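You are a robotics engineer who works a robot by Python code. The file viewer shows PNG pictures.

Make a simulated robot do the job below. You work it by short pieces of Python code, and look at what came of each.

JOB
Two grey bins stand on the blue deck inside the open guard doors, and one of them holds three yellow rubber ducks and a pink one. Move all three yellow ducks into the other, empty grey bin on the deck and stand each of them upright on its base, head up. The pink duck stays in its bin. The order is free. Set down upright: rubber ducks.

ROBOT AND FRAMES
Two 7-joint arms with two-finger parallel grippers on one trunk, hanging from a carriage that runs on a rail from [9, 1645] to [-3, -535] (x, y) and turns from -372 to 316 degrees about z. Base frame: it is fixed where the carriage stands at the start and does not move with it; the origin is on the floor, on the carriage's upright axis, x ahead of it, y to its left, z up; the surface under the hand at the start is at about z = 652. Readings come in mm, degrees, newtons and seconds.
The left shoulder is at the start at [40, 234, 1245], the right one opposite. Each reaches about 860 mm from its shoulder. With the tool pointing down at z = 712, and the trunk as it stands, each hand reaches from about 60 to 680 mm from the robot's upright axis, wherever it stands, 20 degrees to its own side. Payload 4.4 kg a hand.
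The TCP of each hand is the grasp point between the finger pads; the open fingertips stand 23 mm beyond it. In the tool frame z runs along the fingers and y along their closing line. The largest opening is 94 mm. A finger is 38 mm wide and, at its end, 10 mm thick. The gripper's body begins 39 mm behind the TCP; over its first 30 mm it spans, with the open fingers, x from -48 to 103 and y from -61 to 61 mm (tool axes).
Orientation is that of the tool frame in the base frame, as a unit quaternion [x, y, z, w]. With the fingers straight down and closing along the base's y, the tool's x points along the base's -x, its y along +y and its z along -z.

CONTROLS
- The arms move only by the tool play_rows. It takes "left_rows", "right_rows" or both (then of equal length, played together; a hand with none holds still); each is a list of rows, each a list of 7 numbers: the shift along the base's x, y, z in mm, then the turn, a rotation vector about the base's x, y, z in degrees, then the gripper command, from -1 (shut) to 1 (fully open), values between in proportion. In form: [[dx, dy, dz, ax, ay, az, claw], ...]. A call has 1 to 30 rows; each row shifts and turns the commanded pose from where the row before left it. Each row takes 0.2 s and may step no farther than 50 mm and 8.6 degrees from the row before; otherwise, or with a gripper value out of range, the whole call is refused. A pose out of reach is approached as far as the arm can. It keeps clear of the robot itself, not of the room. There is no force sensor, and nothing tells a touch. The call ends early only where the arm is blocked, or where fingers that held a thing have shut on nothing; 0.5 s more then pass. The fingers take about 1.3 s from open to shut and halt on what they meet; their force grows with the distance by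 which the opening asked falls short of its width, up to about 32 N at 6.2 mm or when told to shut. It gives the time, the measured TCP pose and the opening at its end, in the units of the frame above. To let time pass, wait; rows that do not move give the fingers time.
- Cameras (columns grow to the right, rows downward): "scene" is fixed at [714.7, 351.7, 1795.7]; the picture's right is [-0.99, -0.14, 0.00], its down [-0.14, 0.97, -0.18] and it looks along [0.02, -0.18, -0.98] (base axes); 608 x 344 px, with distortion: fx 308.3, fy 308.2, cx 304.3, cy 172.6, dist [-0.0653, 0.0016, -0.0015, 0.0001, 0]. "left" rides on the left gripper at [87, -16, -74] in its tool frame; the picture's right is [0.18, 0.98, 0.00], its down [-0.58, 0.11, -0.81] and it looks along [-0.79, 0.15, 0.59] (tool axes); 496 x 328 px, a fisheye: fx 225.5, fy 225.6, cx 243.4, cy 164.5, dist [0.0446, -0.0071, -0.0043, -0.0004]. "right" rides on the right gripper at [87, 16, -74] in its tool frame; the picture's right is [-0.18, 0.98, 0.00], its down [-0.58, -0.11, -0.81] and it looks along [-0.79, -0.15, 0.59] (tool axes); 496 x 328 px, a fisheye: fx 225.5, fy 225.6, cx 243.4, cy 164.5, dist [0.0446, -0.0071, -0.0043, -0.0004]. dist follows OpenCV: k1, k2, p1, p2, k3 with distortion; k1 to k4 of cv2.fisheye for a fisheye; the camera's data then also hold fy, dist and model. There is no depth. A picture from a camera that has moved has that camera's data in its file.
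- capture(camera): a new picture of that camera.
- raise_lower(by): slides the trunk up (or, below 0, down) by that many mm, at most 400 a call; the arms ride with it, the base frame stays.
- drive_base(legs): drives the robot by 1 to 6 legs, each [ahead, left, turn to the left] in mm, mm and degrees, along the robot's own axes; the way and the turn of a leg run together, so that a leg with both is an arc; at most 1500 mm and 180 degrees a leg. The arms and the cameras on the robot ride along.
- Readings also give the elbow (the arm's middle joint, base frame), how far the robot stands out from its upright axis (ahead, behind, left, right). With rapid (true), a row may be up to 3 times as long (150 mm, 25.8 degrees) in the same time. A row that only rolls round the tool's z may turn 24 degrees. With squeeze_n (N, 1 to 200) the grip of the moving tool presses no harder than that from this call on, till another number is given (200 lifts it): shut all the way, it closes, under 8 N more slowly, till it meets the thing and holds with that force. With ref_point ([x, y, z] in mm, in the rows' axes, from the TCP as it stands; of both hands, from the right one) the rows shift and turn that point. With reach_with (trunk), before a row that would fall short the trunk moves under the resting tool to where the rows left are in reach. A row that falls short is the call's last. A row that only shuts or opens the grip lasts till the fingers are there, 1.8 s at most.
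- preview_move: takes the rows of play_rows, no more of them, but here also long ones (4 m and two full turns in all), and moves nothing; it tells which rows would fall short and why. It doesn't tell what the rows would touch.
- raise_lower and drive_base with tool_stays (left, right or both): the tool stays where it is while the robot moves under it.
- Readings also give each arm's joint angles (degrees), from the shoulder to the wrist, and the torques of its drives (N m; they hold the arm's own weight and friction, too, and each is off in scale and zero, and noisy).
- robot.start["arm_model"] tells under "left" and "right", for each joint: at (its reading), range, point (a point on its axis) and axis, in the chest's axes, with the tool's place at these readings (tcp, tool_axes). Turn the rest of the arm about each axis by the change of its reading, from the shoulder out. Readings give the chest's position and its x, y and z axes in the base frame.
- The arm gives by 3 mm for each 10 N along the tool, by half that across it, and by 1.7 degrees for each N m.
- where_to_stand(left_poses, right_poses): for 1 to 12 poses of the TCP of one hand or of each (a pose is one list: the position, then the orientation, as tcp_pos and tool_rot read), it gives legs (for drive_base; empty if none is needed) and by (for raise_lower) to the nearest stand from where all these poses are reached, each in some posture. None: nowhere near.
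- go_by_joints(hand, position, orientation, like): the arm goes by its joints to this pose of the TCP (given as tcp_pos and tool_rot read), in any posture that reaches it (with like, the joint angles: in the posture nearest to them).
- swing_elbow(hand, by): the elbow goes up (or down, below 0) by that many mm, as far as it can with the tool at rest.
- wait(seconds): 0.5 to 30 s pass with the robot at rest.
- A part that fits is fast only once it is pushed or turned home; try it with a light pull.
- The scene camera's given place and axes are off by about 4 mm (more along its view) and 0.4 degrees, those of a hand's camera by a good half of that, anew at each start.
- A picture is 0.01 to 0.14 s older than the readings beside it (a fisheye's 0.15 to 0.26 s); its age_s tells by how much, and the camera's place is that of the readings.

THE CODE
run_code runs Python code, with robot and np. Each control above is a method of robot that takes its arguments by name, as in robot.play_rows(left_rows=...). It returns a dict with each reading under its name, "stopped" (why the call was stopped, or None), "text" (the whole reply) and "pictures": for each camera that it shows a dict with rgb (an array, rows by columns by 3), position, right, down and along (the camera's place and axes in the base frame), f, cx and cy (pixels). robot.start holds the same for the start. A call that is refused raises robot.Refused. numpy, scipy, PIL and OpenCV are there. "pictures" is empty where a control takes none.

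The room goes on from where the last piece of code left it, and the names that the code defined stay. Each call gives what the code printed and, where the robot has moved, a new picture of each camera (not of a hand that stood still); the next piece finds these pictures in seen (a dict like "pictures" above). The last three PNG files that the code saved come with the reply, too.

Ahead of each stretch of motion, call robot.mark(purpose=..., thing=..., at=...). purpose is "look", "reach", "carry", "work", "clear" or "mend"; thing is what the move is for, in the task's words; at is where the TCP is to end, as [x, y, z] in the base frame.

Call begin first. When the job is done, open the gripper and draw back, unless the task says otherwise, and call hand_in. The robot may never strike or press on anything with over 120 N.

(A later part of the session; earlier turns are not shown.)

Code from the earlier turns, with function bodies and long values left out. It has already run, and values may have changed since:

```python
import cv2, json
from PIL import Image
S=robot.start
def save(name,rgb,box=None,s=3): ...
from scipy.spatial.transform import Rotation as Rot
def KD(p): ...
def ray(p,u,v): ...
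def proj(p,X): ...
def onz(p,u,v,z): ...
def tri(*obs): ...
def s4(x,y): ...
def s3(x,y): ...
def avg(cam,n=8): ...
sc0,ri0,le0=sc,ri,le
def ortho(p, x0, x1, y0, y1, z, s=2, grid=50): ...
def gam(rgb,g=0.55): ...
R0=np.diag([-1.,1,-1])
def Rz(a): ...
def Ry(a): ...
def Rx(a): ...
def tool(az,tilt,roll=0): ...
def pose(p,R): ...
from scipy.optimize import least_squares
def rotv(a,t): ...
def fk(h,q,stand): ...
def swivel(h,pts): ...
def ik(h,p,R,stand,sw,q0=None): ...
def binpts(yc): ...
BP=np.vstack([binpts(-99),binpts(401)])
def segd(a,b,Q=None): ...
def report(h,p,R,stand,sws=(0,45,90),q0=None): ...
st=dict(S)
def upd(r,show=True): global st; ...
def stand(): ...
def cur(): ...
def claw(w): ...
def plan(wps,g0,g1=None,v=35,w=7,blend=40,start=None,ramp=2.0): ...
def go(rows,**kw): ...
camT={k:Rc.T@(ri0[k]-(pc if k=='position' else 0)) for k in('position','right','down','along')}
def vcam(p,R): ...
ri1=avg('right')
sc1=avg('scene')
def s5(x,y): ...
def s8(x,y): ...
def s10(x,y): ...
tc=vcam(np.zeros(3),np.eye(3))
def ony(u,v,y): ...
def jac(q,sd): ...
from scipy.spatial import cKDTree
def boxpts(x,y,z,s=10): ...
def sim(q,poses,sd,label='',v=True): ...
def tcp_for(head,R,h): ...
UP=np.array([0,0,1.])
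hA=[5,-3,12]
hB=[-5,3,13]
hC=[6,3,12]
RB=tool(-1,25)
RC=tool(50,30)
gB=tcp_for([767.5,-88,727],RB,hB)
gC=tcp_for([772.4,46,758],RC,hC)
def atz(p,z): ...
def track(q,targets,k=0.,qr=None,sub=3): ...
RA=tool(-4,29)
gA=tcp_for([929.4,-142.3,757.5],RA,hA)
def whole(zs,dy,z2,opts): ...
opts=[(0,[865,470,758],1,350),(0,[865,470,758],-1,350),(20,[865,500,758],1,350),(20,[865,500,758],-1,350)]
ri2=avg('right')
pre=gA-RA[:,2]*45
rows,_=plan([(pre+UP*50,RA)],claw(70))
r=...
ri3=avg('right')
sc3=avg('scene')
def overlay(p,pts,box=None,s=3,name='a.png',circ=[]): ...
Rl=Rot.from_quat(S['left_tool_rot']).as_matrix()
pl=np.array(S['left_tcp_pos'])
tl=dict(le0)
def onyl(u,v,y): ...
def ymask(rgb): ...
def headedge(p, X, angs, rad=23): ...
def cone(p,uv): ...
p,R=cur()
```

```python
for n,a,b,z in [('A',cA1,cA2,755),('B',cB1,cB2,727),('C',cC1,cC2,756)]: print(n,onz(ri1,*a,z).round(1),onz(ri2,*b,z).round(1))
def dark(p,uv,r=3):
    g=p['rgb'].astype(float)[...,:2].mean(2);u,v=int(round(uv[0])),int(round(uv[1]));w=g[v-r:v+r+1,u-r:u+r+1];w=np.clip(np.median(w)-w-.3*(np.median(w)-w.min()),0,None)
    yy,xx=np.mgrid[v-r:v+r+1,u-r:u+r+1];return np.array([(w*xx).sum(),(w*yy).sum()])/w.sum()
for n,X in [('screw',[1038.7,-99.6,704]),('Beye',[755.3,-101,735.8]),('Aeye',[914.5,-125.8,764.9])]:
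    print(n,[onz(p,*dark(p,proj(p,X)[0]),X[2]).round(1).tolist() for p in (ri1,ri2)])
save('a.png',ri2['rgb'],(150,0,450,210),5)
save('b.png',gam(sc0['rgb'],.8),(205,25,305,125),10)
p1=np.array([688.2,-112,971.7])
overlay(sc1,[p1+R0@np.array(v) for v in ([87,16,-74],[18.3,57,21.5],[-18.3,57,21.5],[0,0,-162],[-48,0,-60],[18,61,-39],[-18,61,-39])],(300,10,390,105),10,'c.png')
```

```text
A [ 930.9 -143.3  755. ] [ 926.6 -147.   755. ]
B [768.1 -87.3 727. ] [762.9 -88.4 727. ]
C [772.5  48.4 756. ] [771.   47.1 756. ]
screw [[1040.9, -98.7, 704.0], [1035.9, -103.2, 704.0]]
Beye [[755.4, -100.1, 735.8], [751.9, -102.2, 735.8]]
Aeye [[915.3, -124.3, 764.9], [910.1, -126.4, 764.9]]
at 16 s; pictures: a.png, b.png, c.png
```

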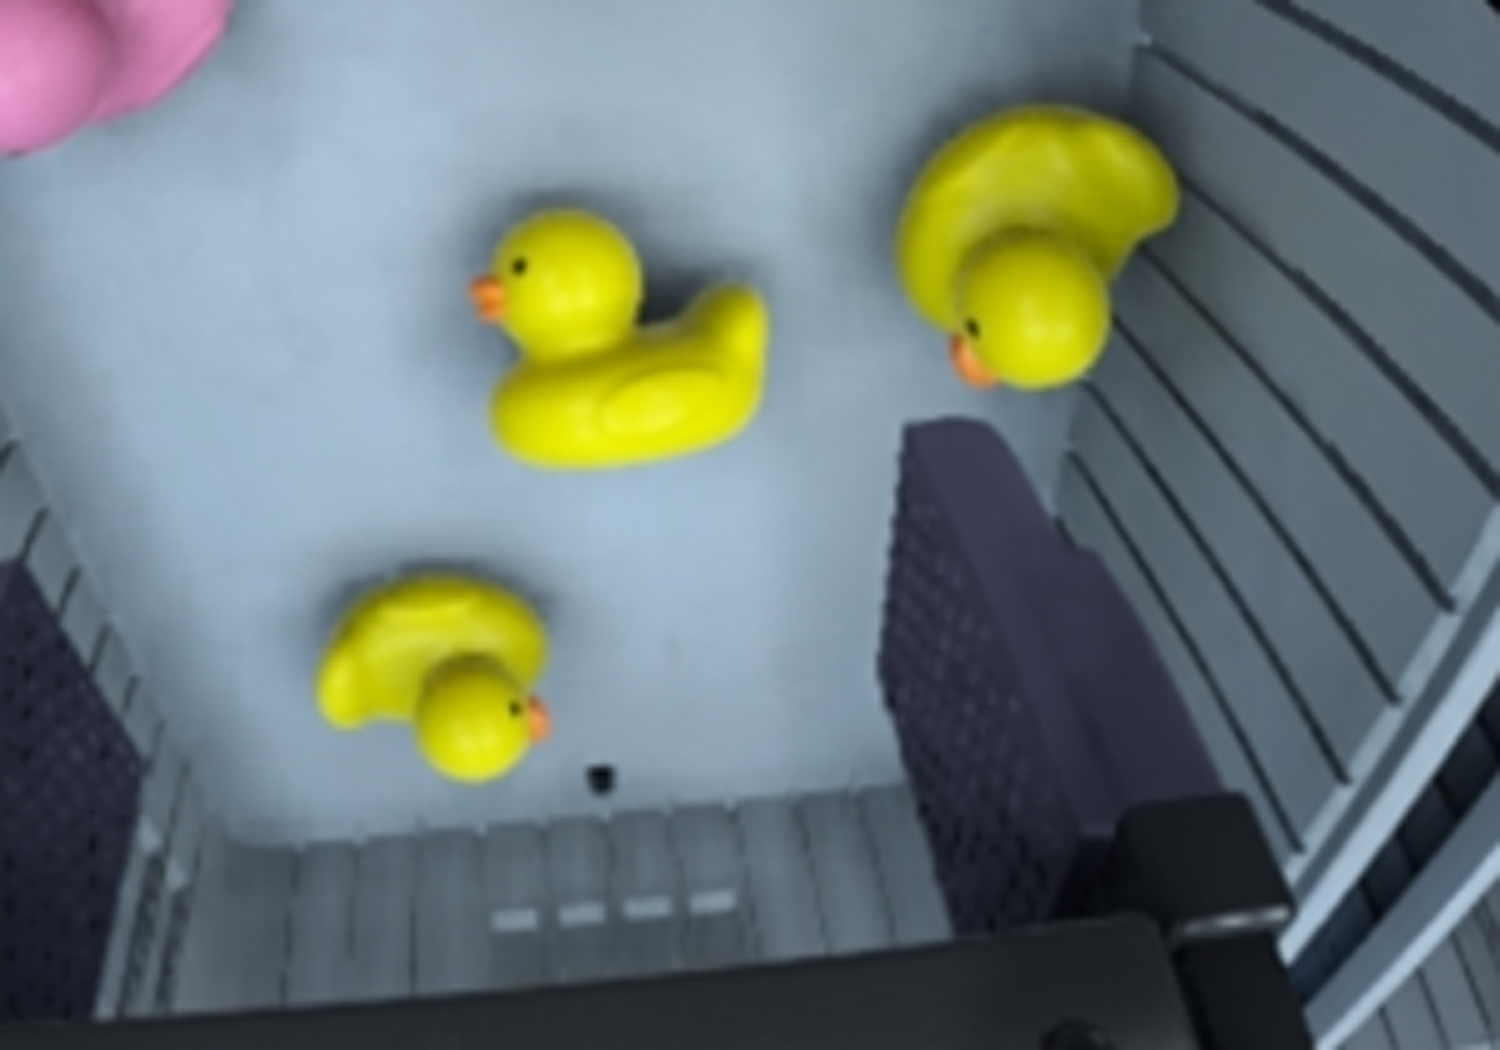

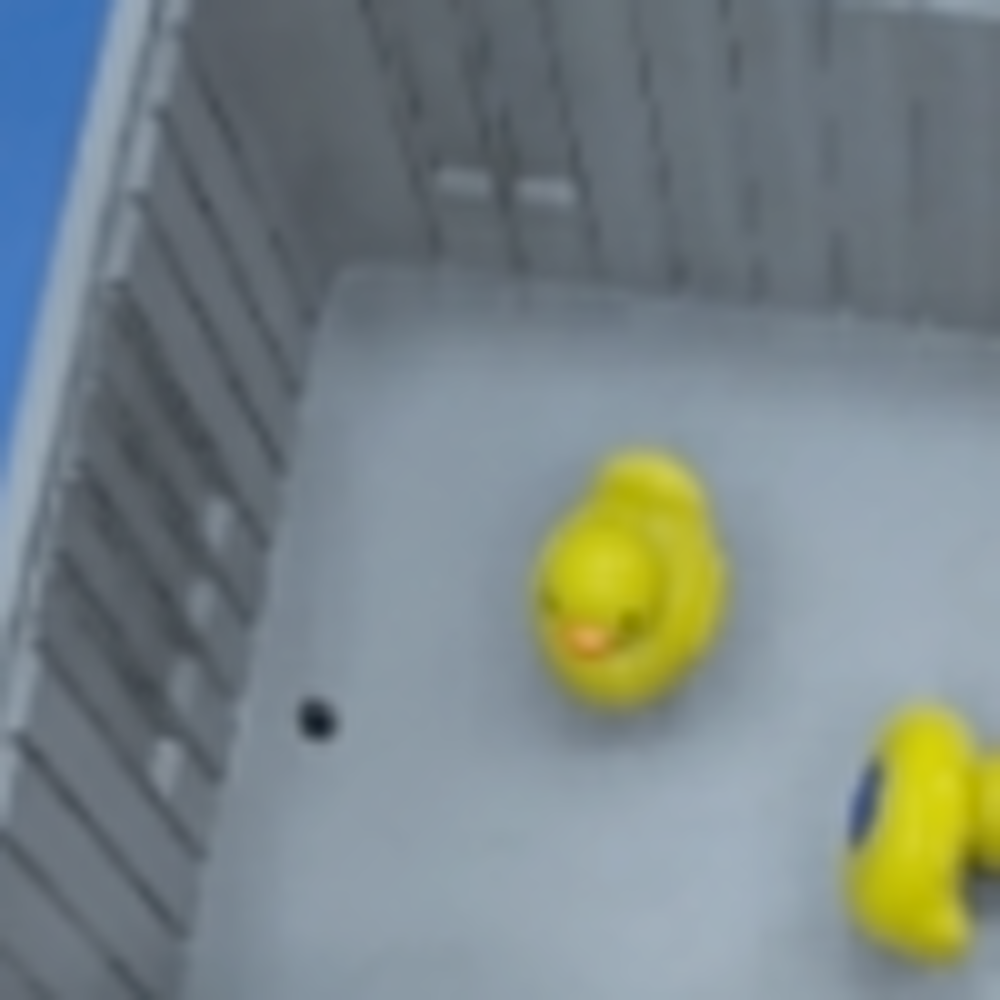

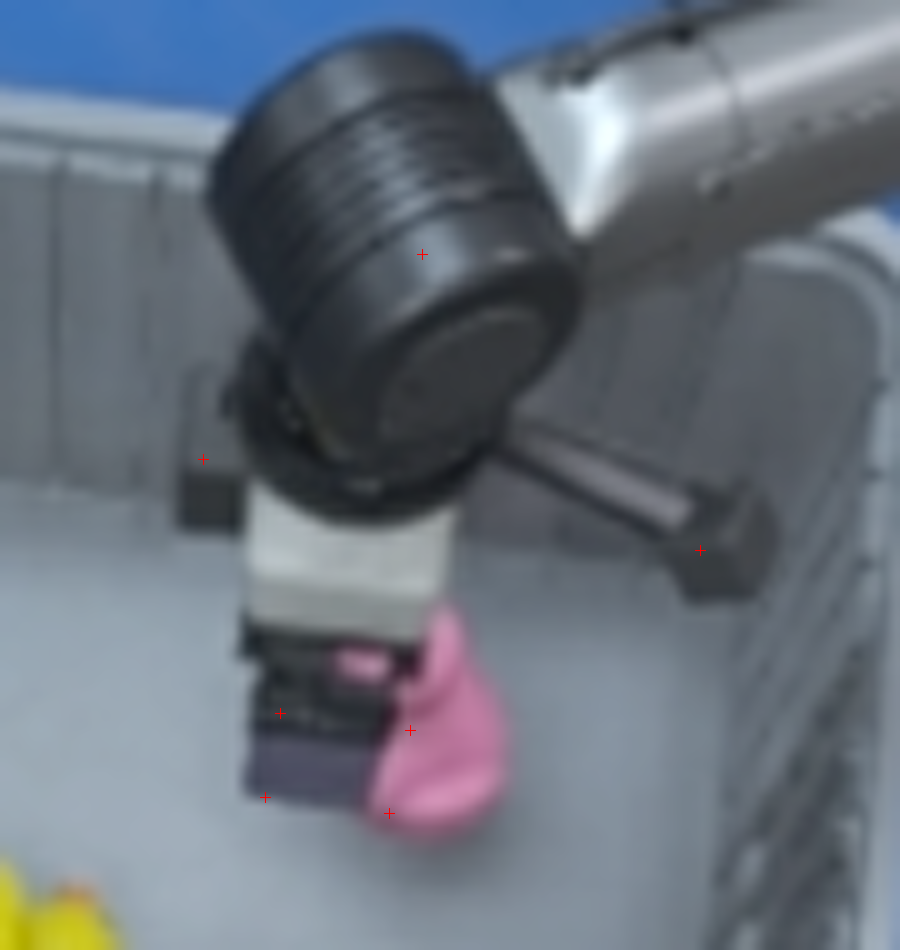

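```python
def corr(p,c):
    q=dict(p);B=np.stack([p['right'],p['down'],p['along']],1);B2=B@Rot.from_rotvec(np.radians(c[3:6])).as_matrix()
    q['position']=p['position']+B@c[:3];q['right'],q['down'],q['along']=B2.T;return q
def sb(x,y,o): return (o[0]+(x+.5)/10-.5,o[1]+(y+.5)/10-.5)
p3,R3=cur()
VIEWS={'sc':(sc0,'s'),'r0':(ri0,'r'),'r1':(ri1,'r'),'r2':(ri2,'r'),'r3':(ri3,'r'),'l0':(le0,'l'),'tc':(tc,'r')}
OBS={
 'screw':[('sc',dark(sc0,s4(346,387)),.3),('r0',s8(800,864),.4),('r1',s5(626,781),.4),('r2',s5(601,778),.4),('r3',s3(883,226),.8)],
 'Ahead':[('sc',s10(200,285),.6),('r1',s5(502,728),.6),('r2',s5(473,724),.6),('r3',s3(705,222),1.)],
 'Aeye':[('sc',s10(231,323),.5),('r0',s8(716,852),.5),('r1',s5(544,713),.4),('r2',s5(515,709),.4),('r3',s3(781,212),.4)],
 'Abeak':[('sc',s10(187,342),.6),('r1',s5(567,723),.7),('r2',s5(538,719),.7),('r0',s8(738,857),.7),('r3',s3(824,212),2)],
 'Bhead':[('sc',s10(617,510),.6),('r0',s8(799,446),.5),('r1',s5(595,288),.6),('r2',s5(566,283),.6)],
 'Beye':[('r0',s8(750,443),.3),('r1',s5(548,271),.3),('r2',s5(519,266),.3)],
 'Bbeak':[('sc',s10(627,443),.7),('r0',s8(708,461),.6),('r1',s5(515,303),.7),('r2',s5(487,299),.7)],
 'Chead':[('sc',s10(550,826),.6),('r1',s5(1057,314),.7),('r2',s5(1033,312),.7)],
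 'Cbeak':[('sc',s10(510,780),.7),('r1',s5(995,368),1),('r2',s5(970,366),1)],
 'm2':[('sc',sb(200,601,(205,25)),.5),('r1',s5(607,917),.4),('r2',s5(581,914),.4),('r3',s3(790,401),.7)],
 'm3':[('sc',sb(183,683,(205,25)),.5),('r1',s5(674,910),.4),('r2',s5(647,907),.4),('r3',s3(866,390),.7)],
 'dscrew':[('sc',dark(sc0,s4(245,916)),.3),('l0',s3(783,603),.4)],
}
KN=[('sc',p1+R0@np.array([-18.3,57,21.5]),sb(245,793,(300,10)),.5),('sc',p1+R0@np.array([18.3,57,21.5]),sb(370,810,(300,10)),.5),
    ('sc',p3+R3@np.array([-18.3,45,21.5]),sb(170,592,(240,30)),.6),('sc',p3+R3@np.array([18.3,45,21.5]),sb(266,627,(240,30)),.6)]
def BA():
    names=list(OBS);X0=[tri(*[(VIEWS[v][0],*uv) for v,uv,_ in OBS[n]])[0] for n in names];vs=[v for v in VIEWS if v[0]=='r']
    def cams(x):
        C={'s':x[:6],'r':x[6:12],'l':x[12:18]};out={v:corr(p,C[k]) for v,(p,k) in VIEWS.items()}
        for i,v in enumerate(vs): out[v]=corr(out[v],x[18+6*i:24+6*i])
        return out
    n0=18+6*len(vs);sig=np.r_[[3,3,5,.3,.3,.3],[1.3,1.3,1.3,.2,.2,.2]*2,[.5,.5,.5,.12,.12,.12]*len(vs)]
    def f(x):
        cs=cams(x);r=[x[:n0]/sig]
        for i,n in enumerate(names):
            for v,uv,s in OBS[n]: r.append((proj(cs[v],x[n0+3*i:n0+3*i+3])[0]-uv)/s)
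        for v,X,uv,s in KN: r.append((proj(cs[v],X)[0]-uv)/s)
        return np.concatenate(r)
    r=least_squares(f,np.r_[np.zeros(n0),np.ravel(X0)],loss='soft_l1');sd=np.sqrt(np.diag(np.linalg.inv(r.jac.T@r.jac)))
    print('rms',np.sqrt((r.fun**2).mean()).round(2),'scene',r.x[:6].round(2),'right',r.x[6:12].round(2))
    Xs={n:r.x[n0+3*i:n0+3*i+3] for i,n in enumerate(names)}
    for i,n in enumerate(names): print(n,Xs[n].round(1),sd[n0+3*i:n0+3*i+3].round(1))
    return r.x[:6],r.x[6:12],cams(r.x),Xs
cS,cR,CS,XS=BA()
print('head r',np.linalg.norm(XS['Ahead']-CS['r3']['position'])/6.5,'head in tool',R3.T@(XS['Ahead']-p3))
save('a.png',gam(ri3['rgb'],.8),(130,0,320,125),7)
```

```text
rms 4.07 scene [ 1.14 -0.29  3.39 -0.02  0.24  0.21] right [ 0.02 -0.36  0.3   0.24  0.31  0.04]
screw [1029.3  -97.4  706.5] [2.2 1.5 2.6]
Ahead [ 923.6 -141.9  756.3] [3.6 1.6 3.1]
Aeye [ 907.3 -123.7  766.7] [2.5 1.3 2.3]
Abeak [ 921.8 -116.9  760.4] [2.6 1.5 2.7]
Bhead [761.5 -86.2 731. ] [1.8 1.4 3. ]
Beye [750.3 -99.  738.2] [1.7 1.3 2.7]
Bbeak [ 761.8 -110.4  732.9] [2.  1.5 3.5]
Chead [766.3  46.3 763.2] [2.1 1.8 3.7]
Cbeak [784.6  29.6 761.5] [2.3 1.8 3.8]
m2 [1061.9 -114.8  762.5] [3.3 1.7 2.8]
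m3 [1062.7  -83.   761.9] [3.  1.6 2.7]
dscrew [1032.5  397.7  708.9] [3.7 2.5 4.7]
head r 23.29144534522754 head in tool [11.68876978 -2.30724522 55.95810551]
at 16 s; pictures: a.png
```

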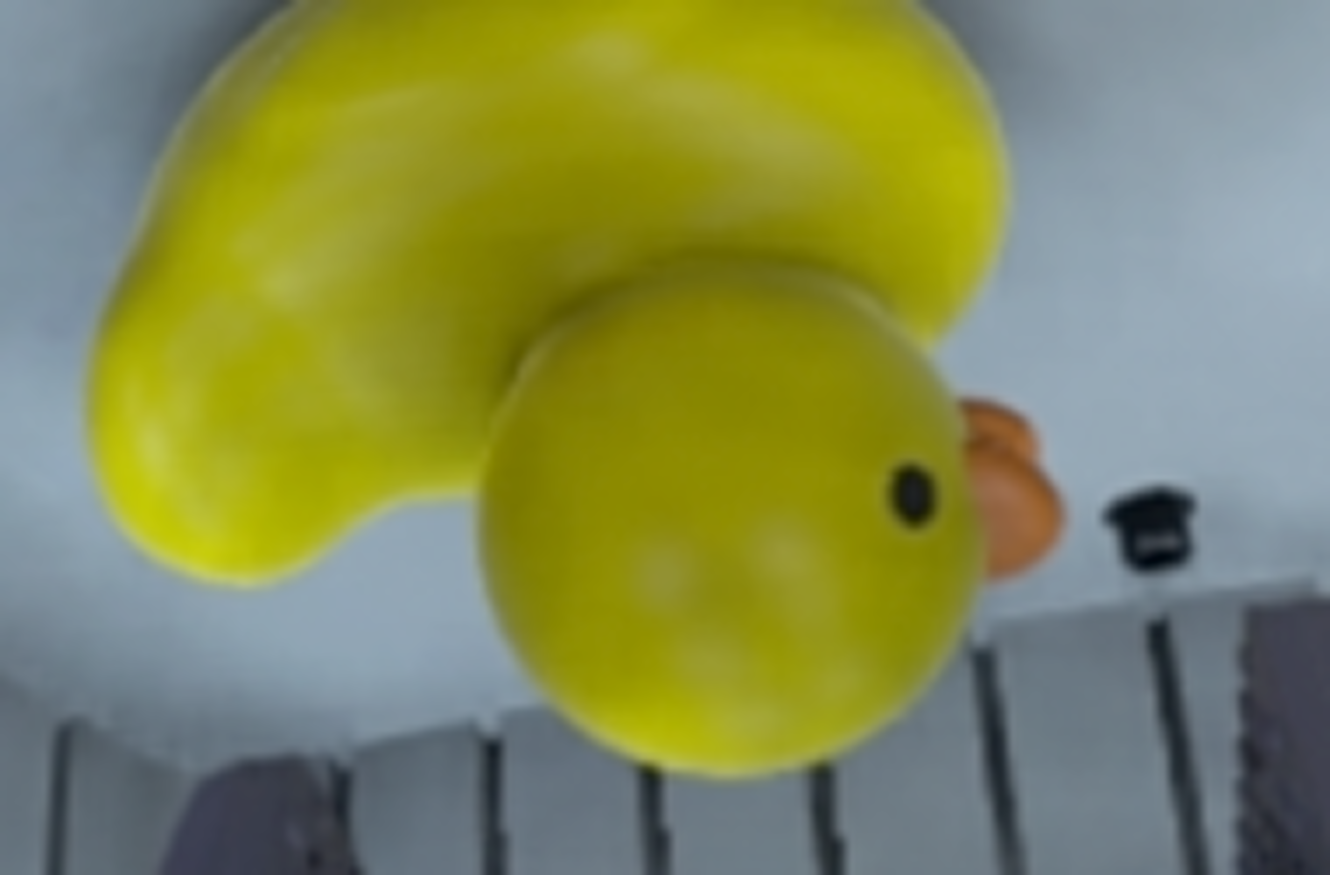

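```python
for n in OBS: print(n,[(v,(proj(CS[v],XS[n])[0]-uv).round(1).tolist()) for v,uv,s in OBS[n]])
print([(proj(CS[v],X)[0]-uv).round(1).tolist() for v,X,uv,s in KN])
print(OBS['Ahead'])
```

```text
screw [('sc', [-0.0, -0.1]), ('r0', [0.0, 0.0]), ('r1', [0.1, 0.0]), ('r2', [0.3, -0.3]), ('r3', [-0.8, 0.3])]
Ahead [('sc', [-0.5, -0.1]), ('r1', [-0.0, -0.5]), ('r2', [0.4, -0.5]), ('r3', [-0.2, 0.8])]
Aeye [('sc', [-0.3, -0.0]), ('r0', [0.0, 0.1]), ('r1', [0.0, -0.3]), ('r2', [0.3, -0.2]), ('r3', [-0.1, 0.1])]
Abeak [('sc', [-0.0, 0.1]), ('r1', [-0.1, -0.1]), ('r2', [0.3, -0.1]), ('r0', [0.2, -0.2]), ('r3', [-1.1, 1.2])]
Bhead [('sc', [-0.0, 0.0]), ('r0', [0.0, 0.0]), ('r1', [-0.0, -0.2]), ('r2', [0.0, 0.2])]
Beye [('r0', [-0.0, 0.0]), ('r1', [0.1, -0.2]), ('r2', [-0.0, 0.2])]
Bbeak [('sc', [-0.2, 0.4]), ('r0', [0.0, 0.2]), ('r1', [0.0, -0.2]), ('r2', [-0.2, 0.0])]
Chead [('sc', [0.4, 0.4]), ('r1', [0.2, 0.1]), ('r2', [-0.4, 0.1])]
Cbeak [('sc', [-0.2, -0.2]), ('r1', [0.3, -0.1]), ('r2', [-0.2, -0.1])]
m2 [('sc', [0.3, -0.1]), ('r1', [-0.4, 0.5]), ('r2', [-0.1, 0.1]), ('r3', [23.4, -1.8])]
m3 [('sc', [0.2, -0.1]), ('r1', [-0.5, 0.4]), ('r2', [-0.1, 0.2]), ('r3', [24.0, -1.8])]
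dscrew [('sc', [-0.0, -0.1]), ('l0', [0.1, -0.0])]
[[0.1, -0.0], [0.0, -0.1], [0.1, 0.2], [0.1, 0.6]]
[('sc', (264.55, 83.05), 0.6), ('r1', (250.0, 145.2), 0.6), ('r2', (244.2, 144.4), 0.6), ('r3', (234.66666666666666, 73.66666666666667), 1.0)]
at 16 s; pictures: none, as the robot has not moved
```

```python
OBS['m2'][3]=('r3',s3(866,390),.7);OBS['m3']=OBS['m3'][:3]
OBS['m1']=[('sc',sb(218,520,(205,25)),.5),('r1',s5(542,924),.4),('r2',s5(514,920),.4),('r3',s3(790,401),.7)]
cS,cR,CS,XS=BA()
def s7(x,y): return (130+(x+.5)/7-.5,(y+.5)/7-.5)
print('head r',np.linalg.norm(XS['Ahead']-CS['r3']['position'])/6.5,'head in tool',R3.T@(XS['Ahead']-p3))
# screw washer (on the floor): ray through its centre at the screw's x
o,d=ray(CS['r3'],*s7(1150,512));print('washer',o+d*(XS['screw'][0]-o[0])/d[0])
for nm,uv in [('beak tip',s7(1066,510)),('head back',s7(478,530)),('chest',s7(1008,180)),('tail',s7(88,420))]:
    o,d=ray(CS['r3'],*uv);X=o+d*(922-o[0])/d[0];print(nm,X.round(1))
print('tail',tri((CS['sc'],*s10(250,175)),(CS['r1'],*s5(370,700)),(CS['r0'],*s8(503,825)),(CS['r3'],*s7(215,455))))
Image.fromarray(ortho(CS['sc'],700,980,-230,80,722,3,20)).save('a.png')
```

```text
rms 0.48 scene [ 1.24  0.09  2.73 -0.01  0.26  0.09] right [ 0.   -0.35  0.35  0.23  0.15 -0.08]
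screw [1029.8  -97.8  705.8] [2.2 1.4 2.5]
Ahead [ 923.2 -142.4  756.4] [3.  1.5 2.8]
Aeye [ 907.  -124.3  767. ] [2.2 1.2 2.1]
Abeak [ 922.  -117.2  759.9] [2.6 1.4 2.7]
Bhead [761.4 -86.7 730.6] [1.8 1.3 3. ]
Beye [750.  -99.5 738.1] [1.7 1.3 2.7]
Bbeak [ 761.7 -110.9  732.5] [2.  1.4 3.4]
Chead [766.1  46.1 762.2] [2.1 1.8 3.7]
Cbeak [784.5  29.3 760.5] [2.3 1.8 3.8]
m2 [1063.6 -114.   760.2] [2.5 1.5 2.2]
m3 [1063.9  -82.1  759.9] [2.8 1.5 2.6]
dscrew [1031.5  398.4  709.3] [3.5 2.5 4.7]
m1 [1063.  -145.6  760.6] [2.5 1.6 2.2]
head r 23.249419217584553 head in tool [11.8847363  -2.83808399 55.66090617]
washer [1029.77076161  -97.53272702  703.15211487]
beak tip [ 922.  -112.5  762. ]
head back [ 922.  -167.8  751.5]
chest [ 922.  -112.   722.9]
tail [ 922.  -217.1  721.5]
tail (array([ 913.4, -193.3,  742.7]), [0.7, 0.7, 2.2, 2.6])
at 16 s; pictures: a.png
```

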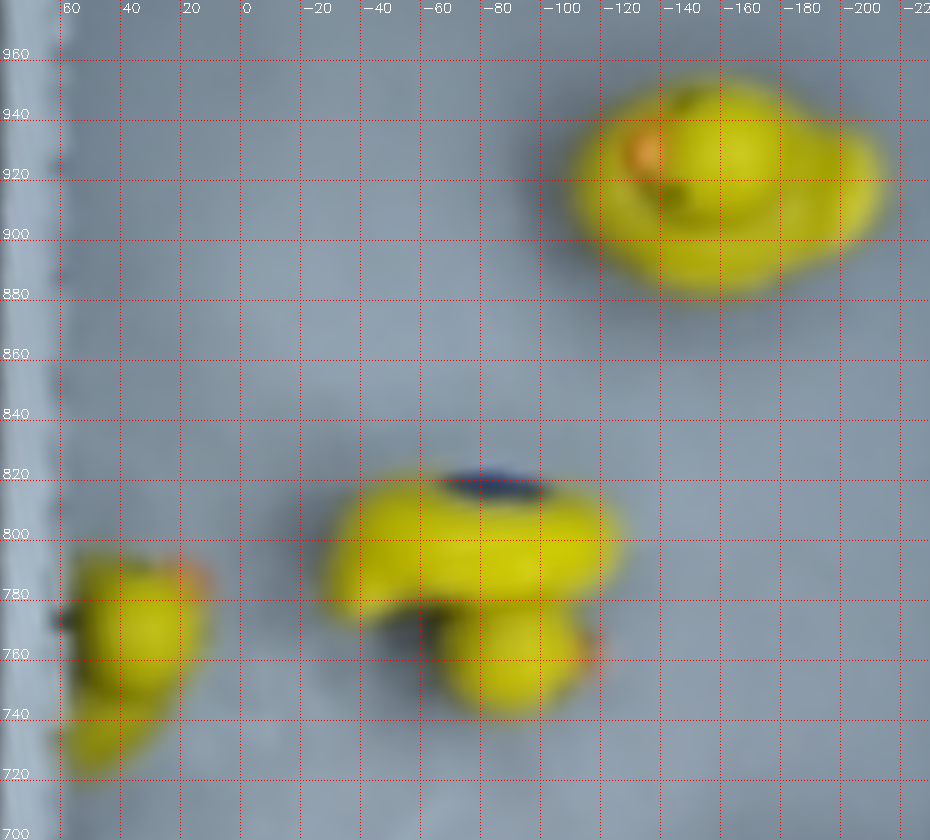

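```python
RA=tool(-2,29);hA=[6,-3.5,13];gA=tcp_for(XS['Ahead'],RA,hA);print(gA)
robot.mark(purpose='reach',thing='far yellow rubber duck',at=gA.round().tolist())
rows,_=plan([(gA,RA)],claw(64),v=18)
print(robot.preview_move(right_rows=rows)['text'])
r=go(rows,squeeze_n=20)
ri4=corr(avg('right',4),cR)
overlay(ri4,[XS['Ahead'],XS['Aeye'],XS['screw']],(100,0,400,220),5,'a.png',[(XS['Ahead'],23.3)])
```

```text
[ 922.29344415 -138.86486862  770.72057182]
every row is in reach
stopped None t 17.0
   right_tcp_pos [923.8, -138.9, 770.9]
   right_tool_rot [0.018, 0.968, -0.005, 0.248]
   right_gripper_width 63.8
   right_joint angles [21.0, 80.6, -81.4, 39.6, 126.5, -20.4, 19.8]
   right_joint torques [3.73, 23.98, 2.3, -5.28, -0.06, 0.54, 0.16]
   right_elbow [584.2, -146.8, 1112.8]
   robot x, y, heading [-4.4, 3.8, 68.8]
   chest position [1.0, -0.7, 1194.4]
   swivel 147 wrist [ 846. -133.  912.] reach 680 axis-dist upper 226 fore 168
at 17 s; pictures: scene, right, a.png
```

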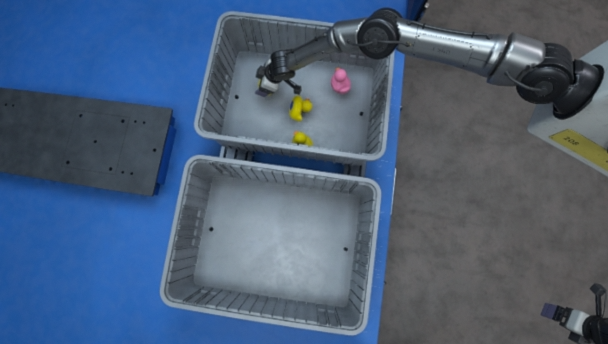

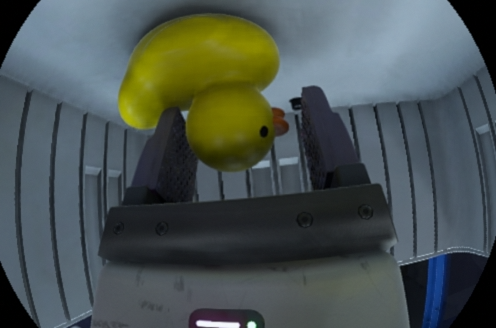

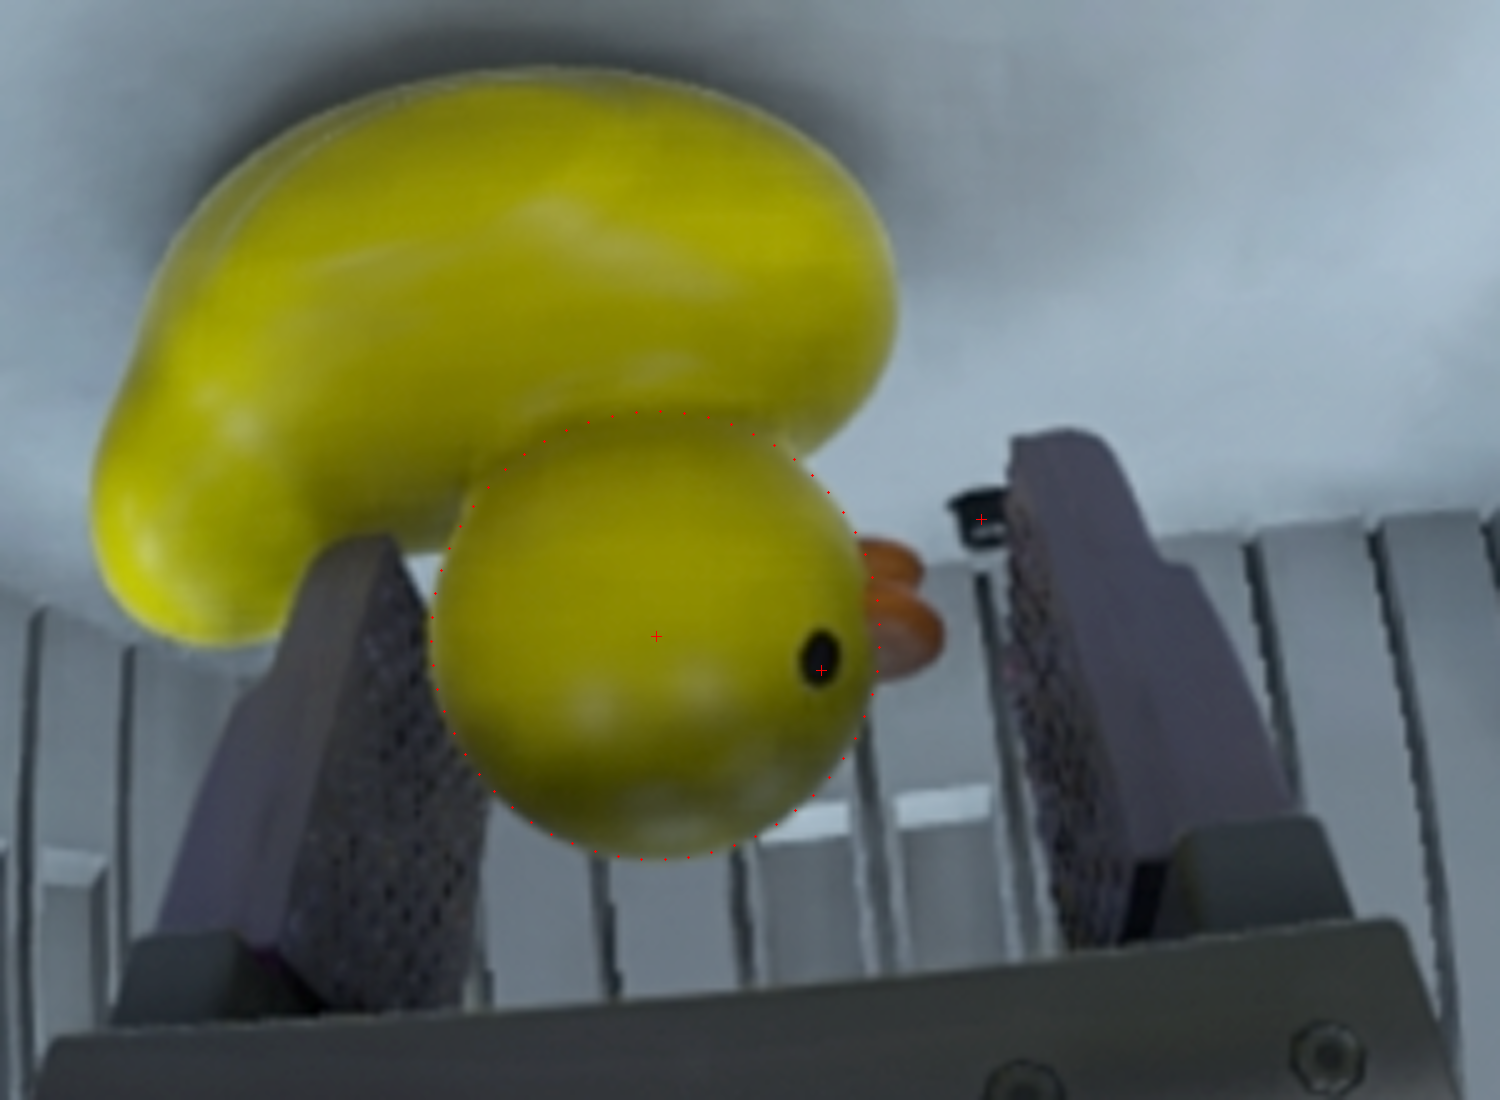

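```python
pA0,RA0=cur()
r=go([[0,0,0,0,0,0,-1]],squeeze_n=20)
ri5=corr(avg('right',4),cR)
overlay(ri5,[XS['Ahead'],XS['Aeye'],XS['screw']],(100,0,400,220),5,'a.png',[(XS['Ahead'],23.3)])
```

```text
stopped None t 17.9
   right_tcp_pos [923.9, -138.9, 771.0]
   right_tool_rot [0.018, 0.968, -0.005, 0.248]
   right_gripper_width 50.7
   right_joint angles [21.0, 80.6, -81.4, 39.6, 126.5, -20.4, 19.7]
   right_joint torques [3.94, 24.19, 2.25, -5.06, -0.06, 0.53, 0.18]
   right_elbow [584.2, -146.8, 1112.8]
   robot x, y, heading [-4.4, 3.8, 68.8]
   chest position [0.9, -0.6, 1194.4]
   swivel 147 wrist [ 846. -133.  912.] reach 680 axis-dist upper 226 fore 168
at 18 s; pictures: scene, right, a.png
```

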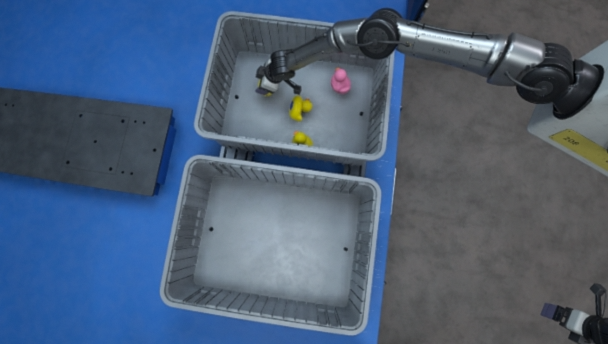

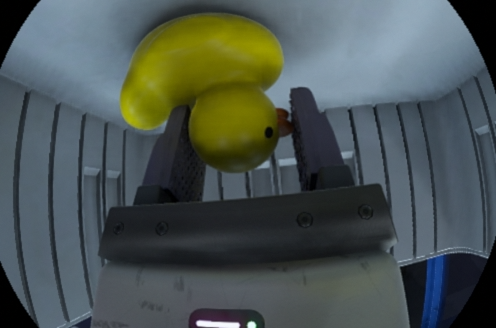

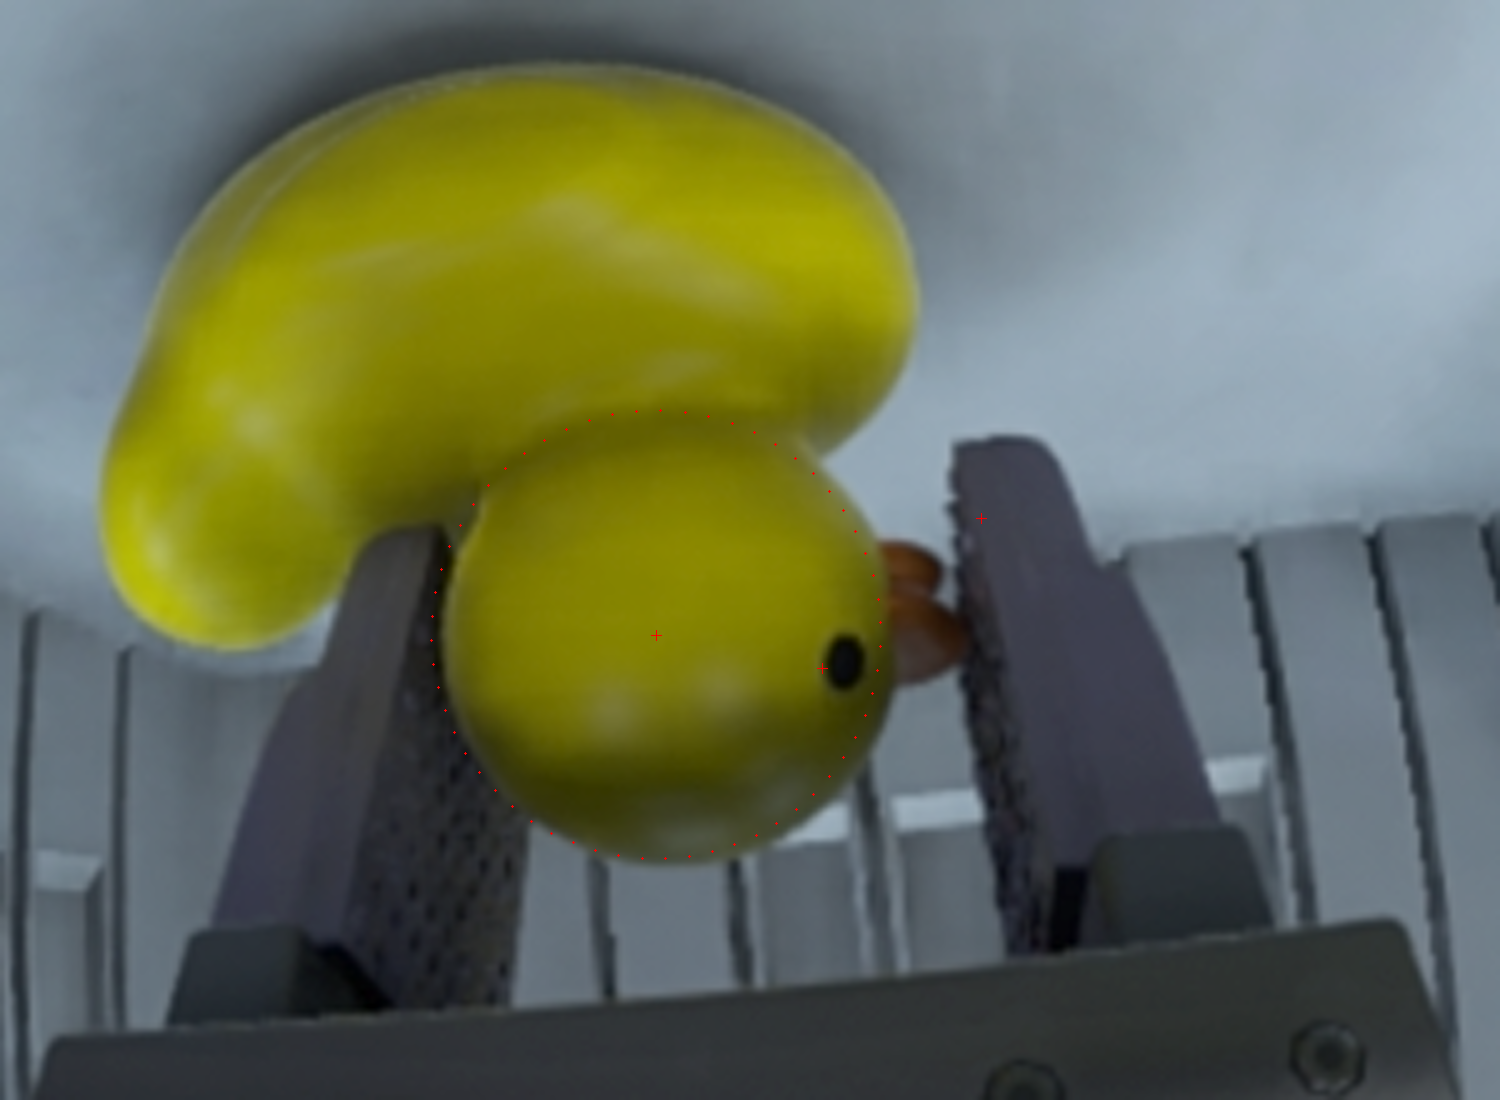

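```python
BP=BP+[-5,0,1];KT=cKDTree(BP)
def rail(d):
    ax=np.array(st['chest axes']);v=d*np.array([.0055,1,0]);return [[float(v@ax[0]),float(v@ax[1]),0.]]
RA2=Rz(7)@RA0;pA2=np.array([866,320,pA0[2]+0.5])
robot.mark(purpose='carry',thing='far yellow rubber duck',at=pA2.round().tolist())
rows,ps=plan([(pA0+UP*70,RA0),([905,-20,1000],RA0)],-1,v=35)
q=sim(st['right_joint angles'],ps,stand(),'lift')
sd=stand();sd=(sd[0]+110,sd[1],sd[2])
_,ps2=plan([(atz(pA2,1000),RA2),(pA2,RA2)],-1,start=(ps[-1][0]+[0,110,0],RA0));sim(q,ps2,sd,'place')
print(robot.preview_move(right_rows=rows)['text'])
r=go(rows)
if not r['stopped'] and st['right_gripper_width']>45: r=upd(robot.drive_base(legs=rail(110)))
ri6=corr(avg('right',4),cR)
save('a.png',np.hstack([ri5['rgb'][:220,100:350],ri6['rgb'][:220,100:350]]),None,3)
```

```text
lift      n=10 q [ 31 102 -57  74  83 -50  56] sw 117 reach 597 clr up/fore/wrist/grip/floor [165 136 111  94  46] err 0.1 0.0 dq 8 lim 38 elb ymin -195
place     n=16 q [ 38  56 -45  45  47 -52  57] sw 82 reach 671 clr up/fore/wrist/grip/floor [64 42 59 48 38] err 0.2 0.0 dq 5 lim 38 elb ymin -83
every row is in reach
stopped None t 20.3
   right_tcp_pos [902.7, -21.1, 999.6]
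   right_tool_rot [0.018, 0.968, -0.005, 0.249]
   right_gripper_width 50.5
   right_joint angles [34.1, 101.9, -59.1, 74.9, 81.4, -50.7, 56.7]
   right_joint torques [4.28, 21.0, 7.05, -2.21, -0.36, 0.42, 0.15]
   right_elbow [575.5, -198.6, 1246.6]
   robot x, y, heading [-4.4, 3.8, 68.8]
   chest position [0.9, -0.5, 1194.6]
   swivel 116 wrist [ 824.  -14. 1141.] reach 594 axis-dist upper 338 fore 273
stopped None t 21.8
   right_tcp_pos [902.4, 89.0, 997.9]
   right_tool_rot [0.018, 0.968, -0.005, 0.249]
   right_gripper_width 50.5
   right_joint angles [34.0, 101.9, -59.2, 74.8, 81.4, -50.6, 56.7]
   right_joint torques [4.44, 20.31, 7.63, -2.3, -0.36, 0.27, 0.2]
   right_elbow [572.6, -89.8, 1245.4]
   robot x, y, heading [-1.7, 107.2, 68.5]
   chest position [-0.1, 110.4, 1194.8]
   swivel 116 wrist [ 824.   92. 1140.] reach 595 axis-dist upper 338 fore 247
at 22 s; pictures: scene, right, left, a.png
```

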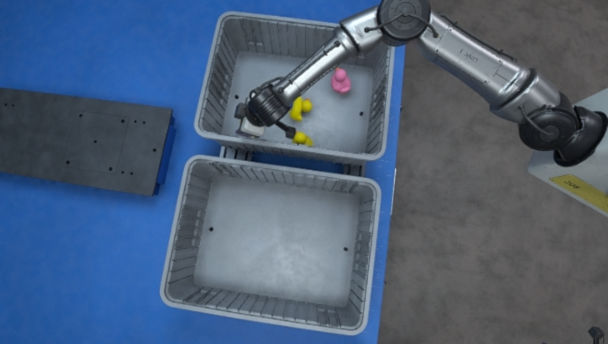

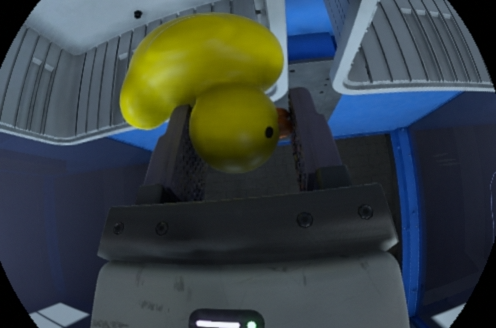

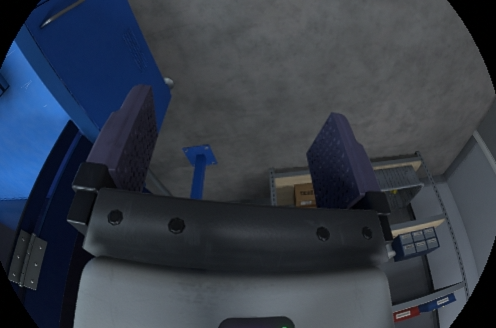

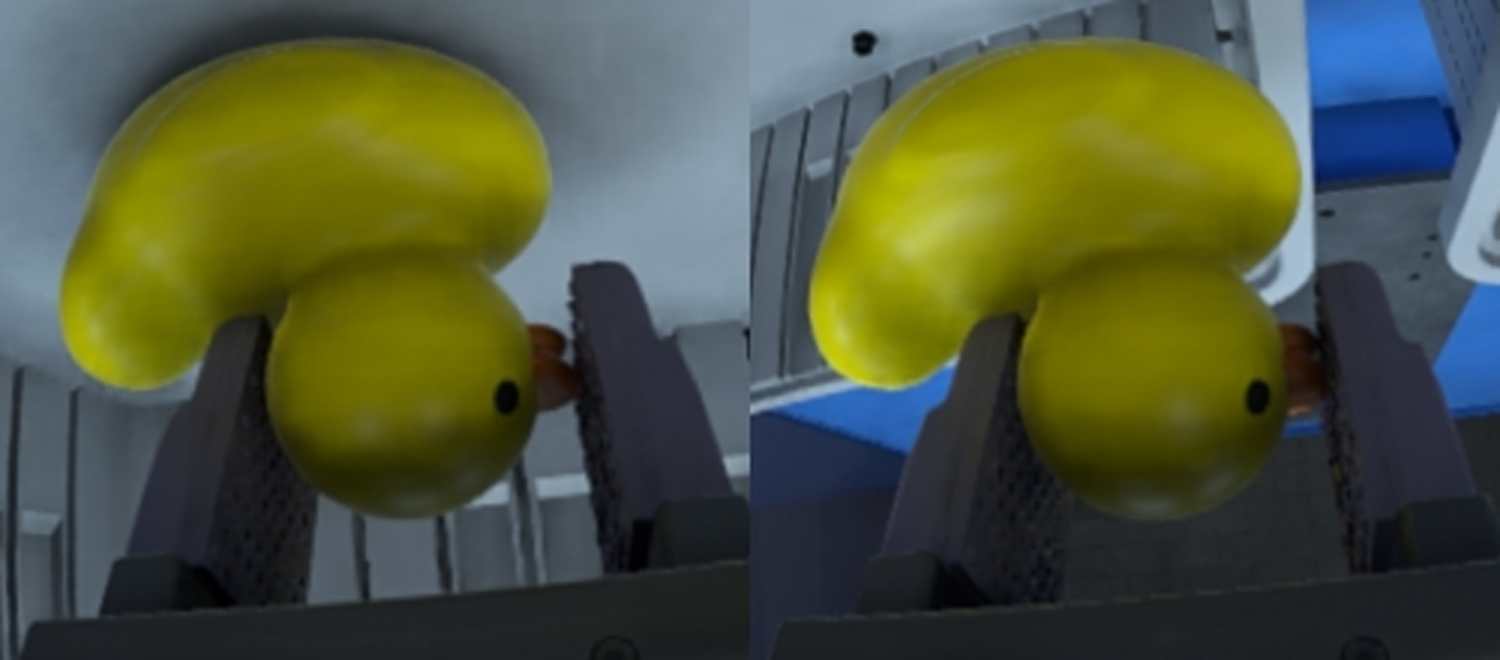

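```python
pA2=np.array([868,320,pA0[2]+1.0])
rows,ps=plan([(atz(pA2,998),RA2),(pA2,RA2)],-1,v=35,blend=70,ramp=3)
sim(st['right_joint angles'],ps,stand(),'place')
print([p.round().tolist() for p,_ in ps[3:11]])
print(robot.preview_move(right_rows=rows)['text'])
r=go(rows)
ri7=corr(avg('right',4),cR)
save('a.png',np.hstack([ri5['rgb'][:220,100:400],ri7['rgb'][:220,100:400]]),None,2.5)
overlay(ri7,[XS['dscrew'],[1031.5,398.4,705.8]],None,3,'b.png')
```

```text
place     n=17 q [ 40  56 -48  44  48 -51  57] sw 83 reach 673 clr up/fore/wrist/grip/floor [68 44 59 48 39] err 0.2 0.0 dq 5 lim 41 elb ymin -87
[[890.0, 170.0, 998.0], [885.0, 203.0, 998.0], [881.0, 235.0, 998.0], [876.0, 266.0, 996.0], [872.0, 290.0, 988.0], [870.0, 307.0, 972.0], [868.0, 317.0, 950.0], [868.0, 320.0, 920.0]]
every row is in reach
stopped None t 25.6
   right_tcp_pos [870.0, 320.3, 772.6]
   right_tool_rot [-0.04, 0.968, 0.011, 0.248]
   right_gripper_width 50.5
   right_joint angles [39.9, 55.6, -47.0, 43.2, 47.6, -51.8, 56.5]
   right_joint torques [15.0, 15.27, 4.76, 2.83, -0.34, 0.28, 0.17]
   right_elbow [567.4, 107.2, 1033.0]
   robot x, y, heading [-1.6, 107.6, 68.5]
   chest position [0.3, 110.2, 1194.7]
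   swivel 82 wrist [791. 314. 914.] reach 674 axis-dist upper 139 fore 74
at 26 s; pictures: scene, right, a.png, b.png
```

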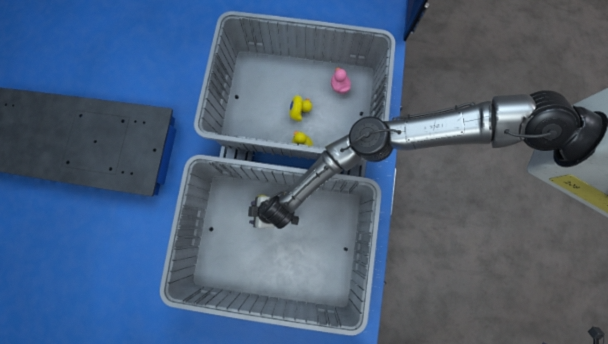

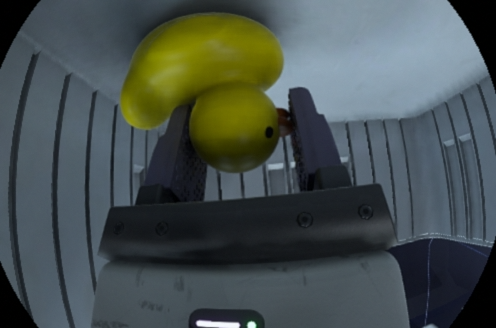

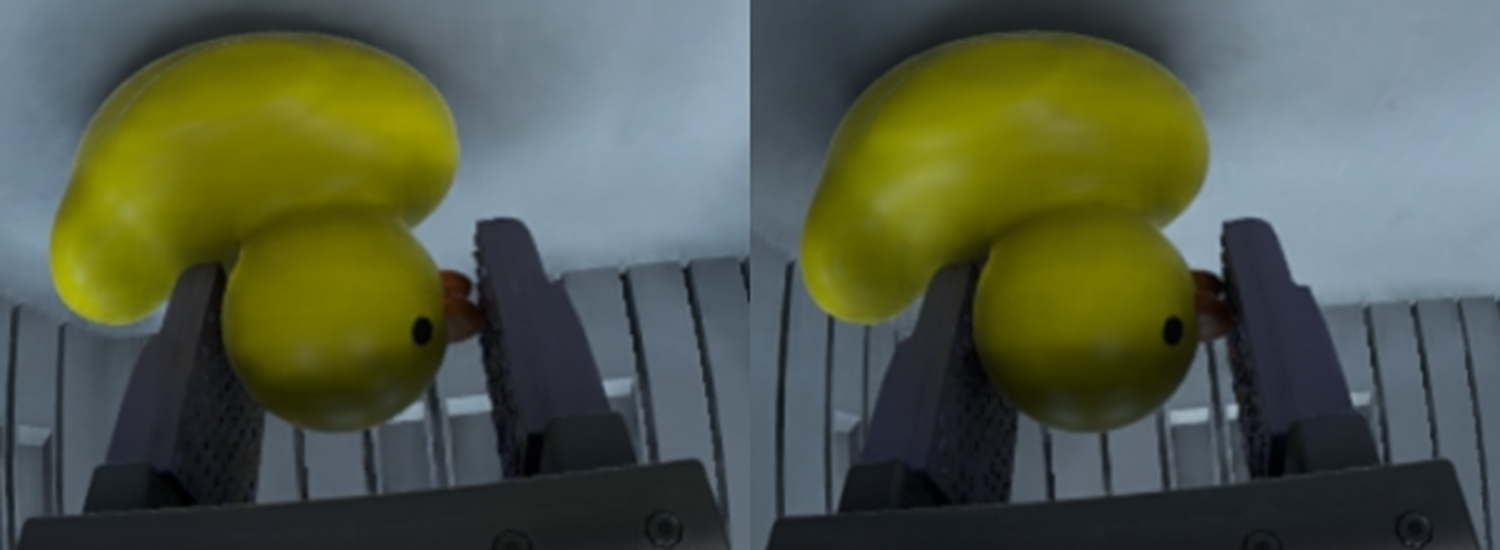

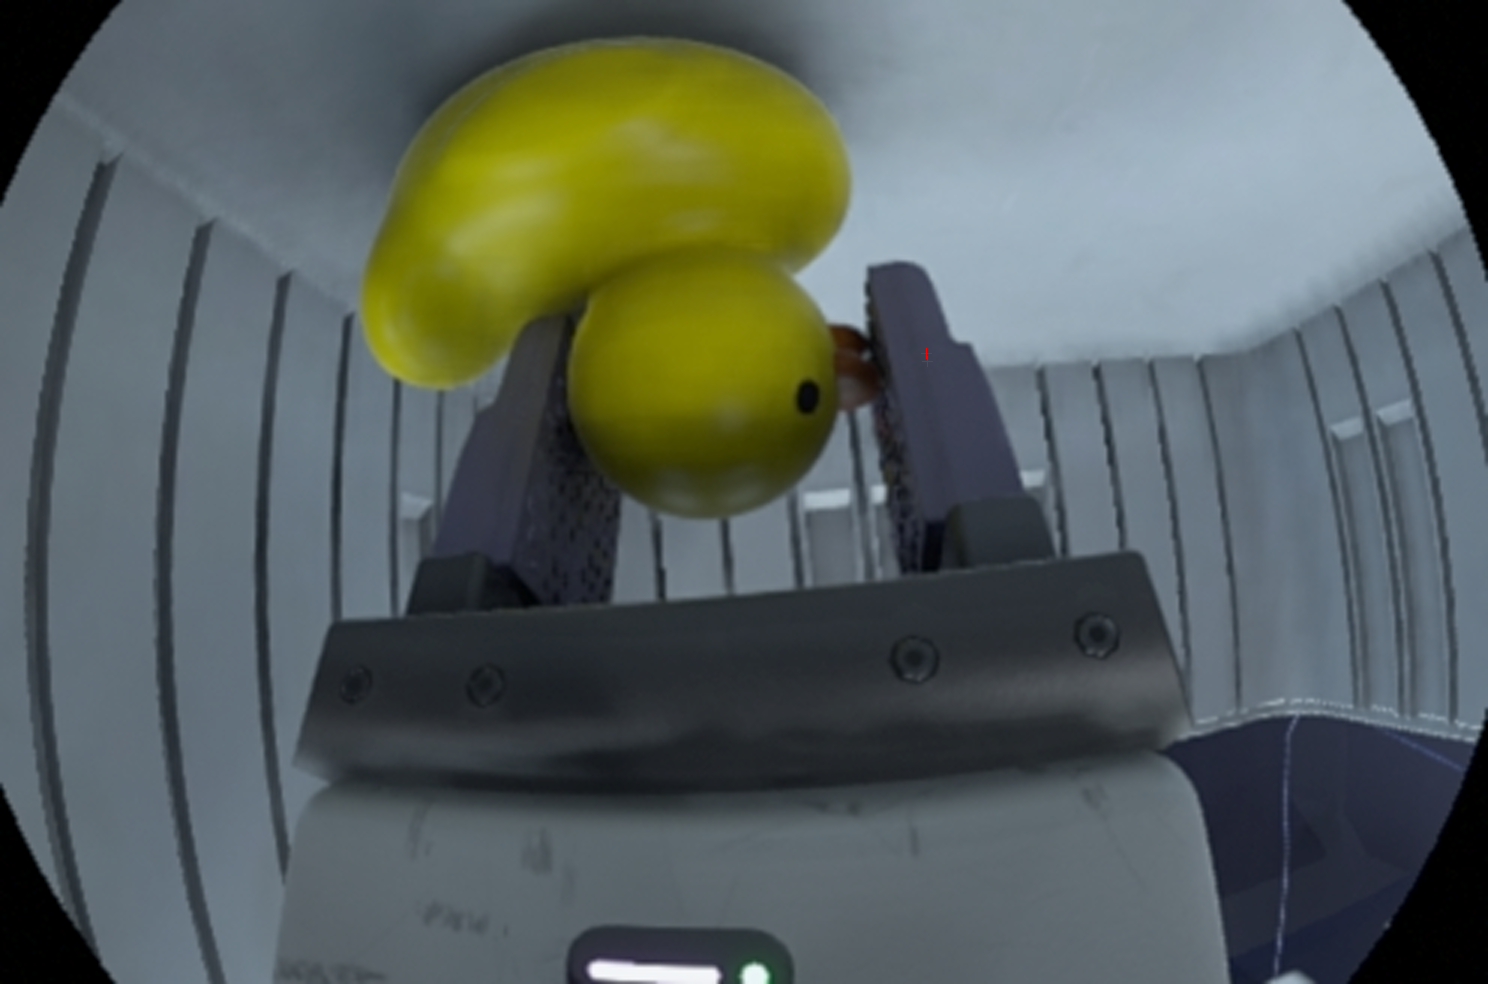

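```python
def onx(p,u,v,x):
    o,d=ray(p,u,v); return (o+d*(x-o[0])/d[0]).round(1)
def s5b(x,y): return (100+(x+.5)/5-.5,(y+.5)/5-.5)
print('src mark',onx(ri4,*s5b(942,804),1063),'floor edge',onx(ri4,*s5b(1310,528),1063))
print('dst mark',onx(ri7,*s3(827,499),1063),'floor edge',onx(ri7,*s3(1068,364),1063))
print('C',XS['Chead'],XS['Cbeak'],'tail',onz(CS['r1'],*s5(1165,178),746),onz(CS['r2'],*s5(1143,175),746))
for v,uv in [('r1',[(1150,90),(1072,515),(1108,385),(1160,40)]),('r2',[(1132,85),(1052,515),(1085,385),(1143,38)])]:
    print([onz(CS[v],*s5(*u),703).round().tolist() for u in uv])
Image.fromarray(np.hstack([ortho(CS['r1'],690,840,-10,130,722,5,20),ortho(CS['r1'],690,840,-10,130,760,5,20)])).save('a.png')
```

```text
src mark [1063.  -112.8  758.1] floor edge [1063.   -16.4  703.4]
dst mark [1063.   351.2  760.3] floor edge [1063.   479.   705.7]
C [766.11799256  46.08348043 762.17891136] [784.47171019  29.33636036 760.54074651] tail [729.67036139  83.42111748 746.        ] [729.1062262   84.22963522 746.        ]
[[717.0, 99.0, 703.0], [893.0, 97.0, 703.0], [831.0, 101.0, 703.0], [700.0, 101.0, 703.0]]
[[716.0, 100.0, 703.0], [894.0, 99.0, 703.0], [832.0, 101.0, 703.0], [699.0, 102.0, 703.0]]
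at 26 s; pictures: a.png
```

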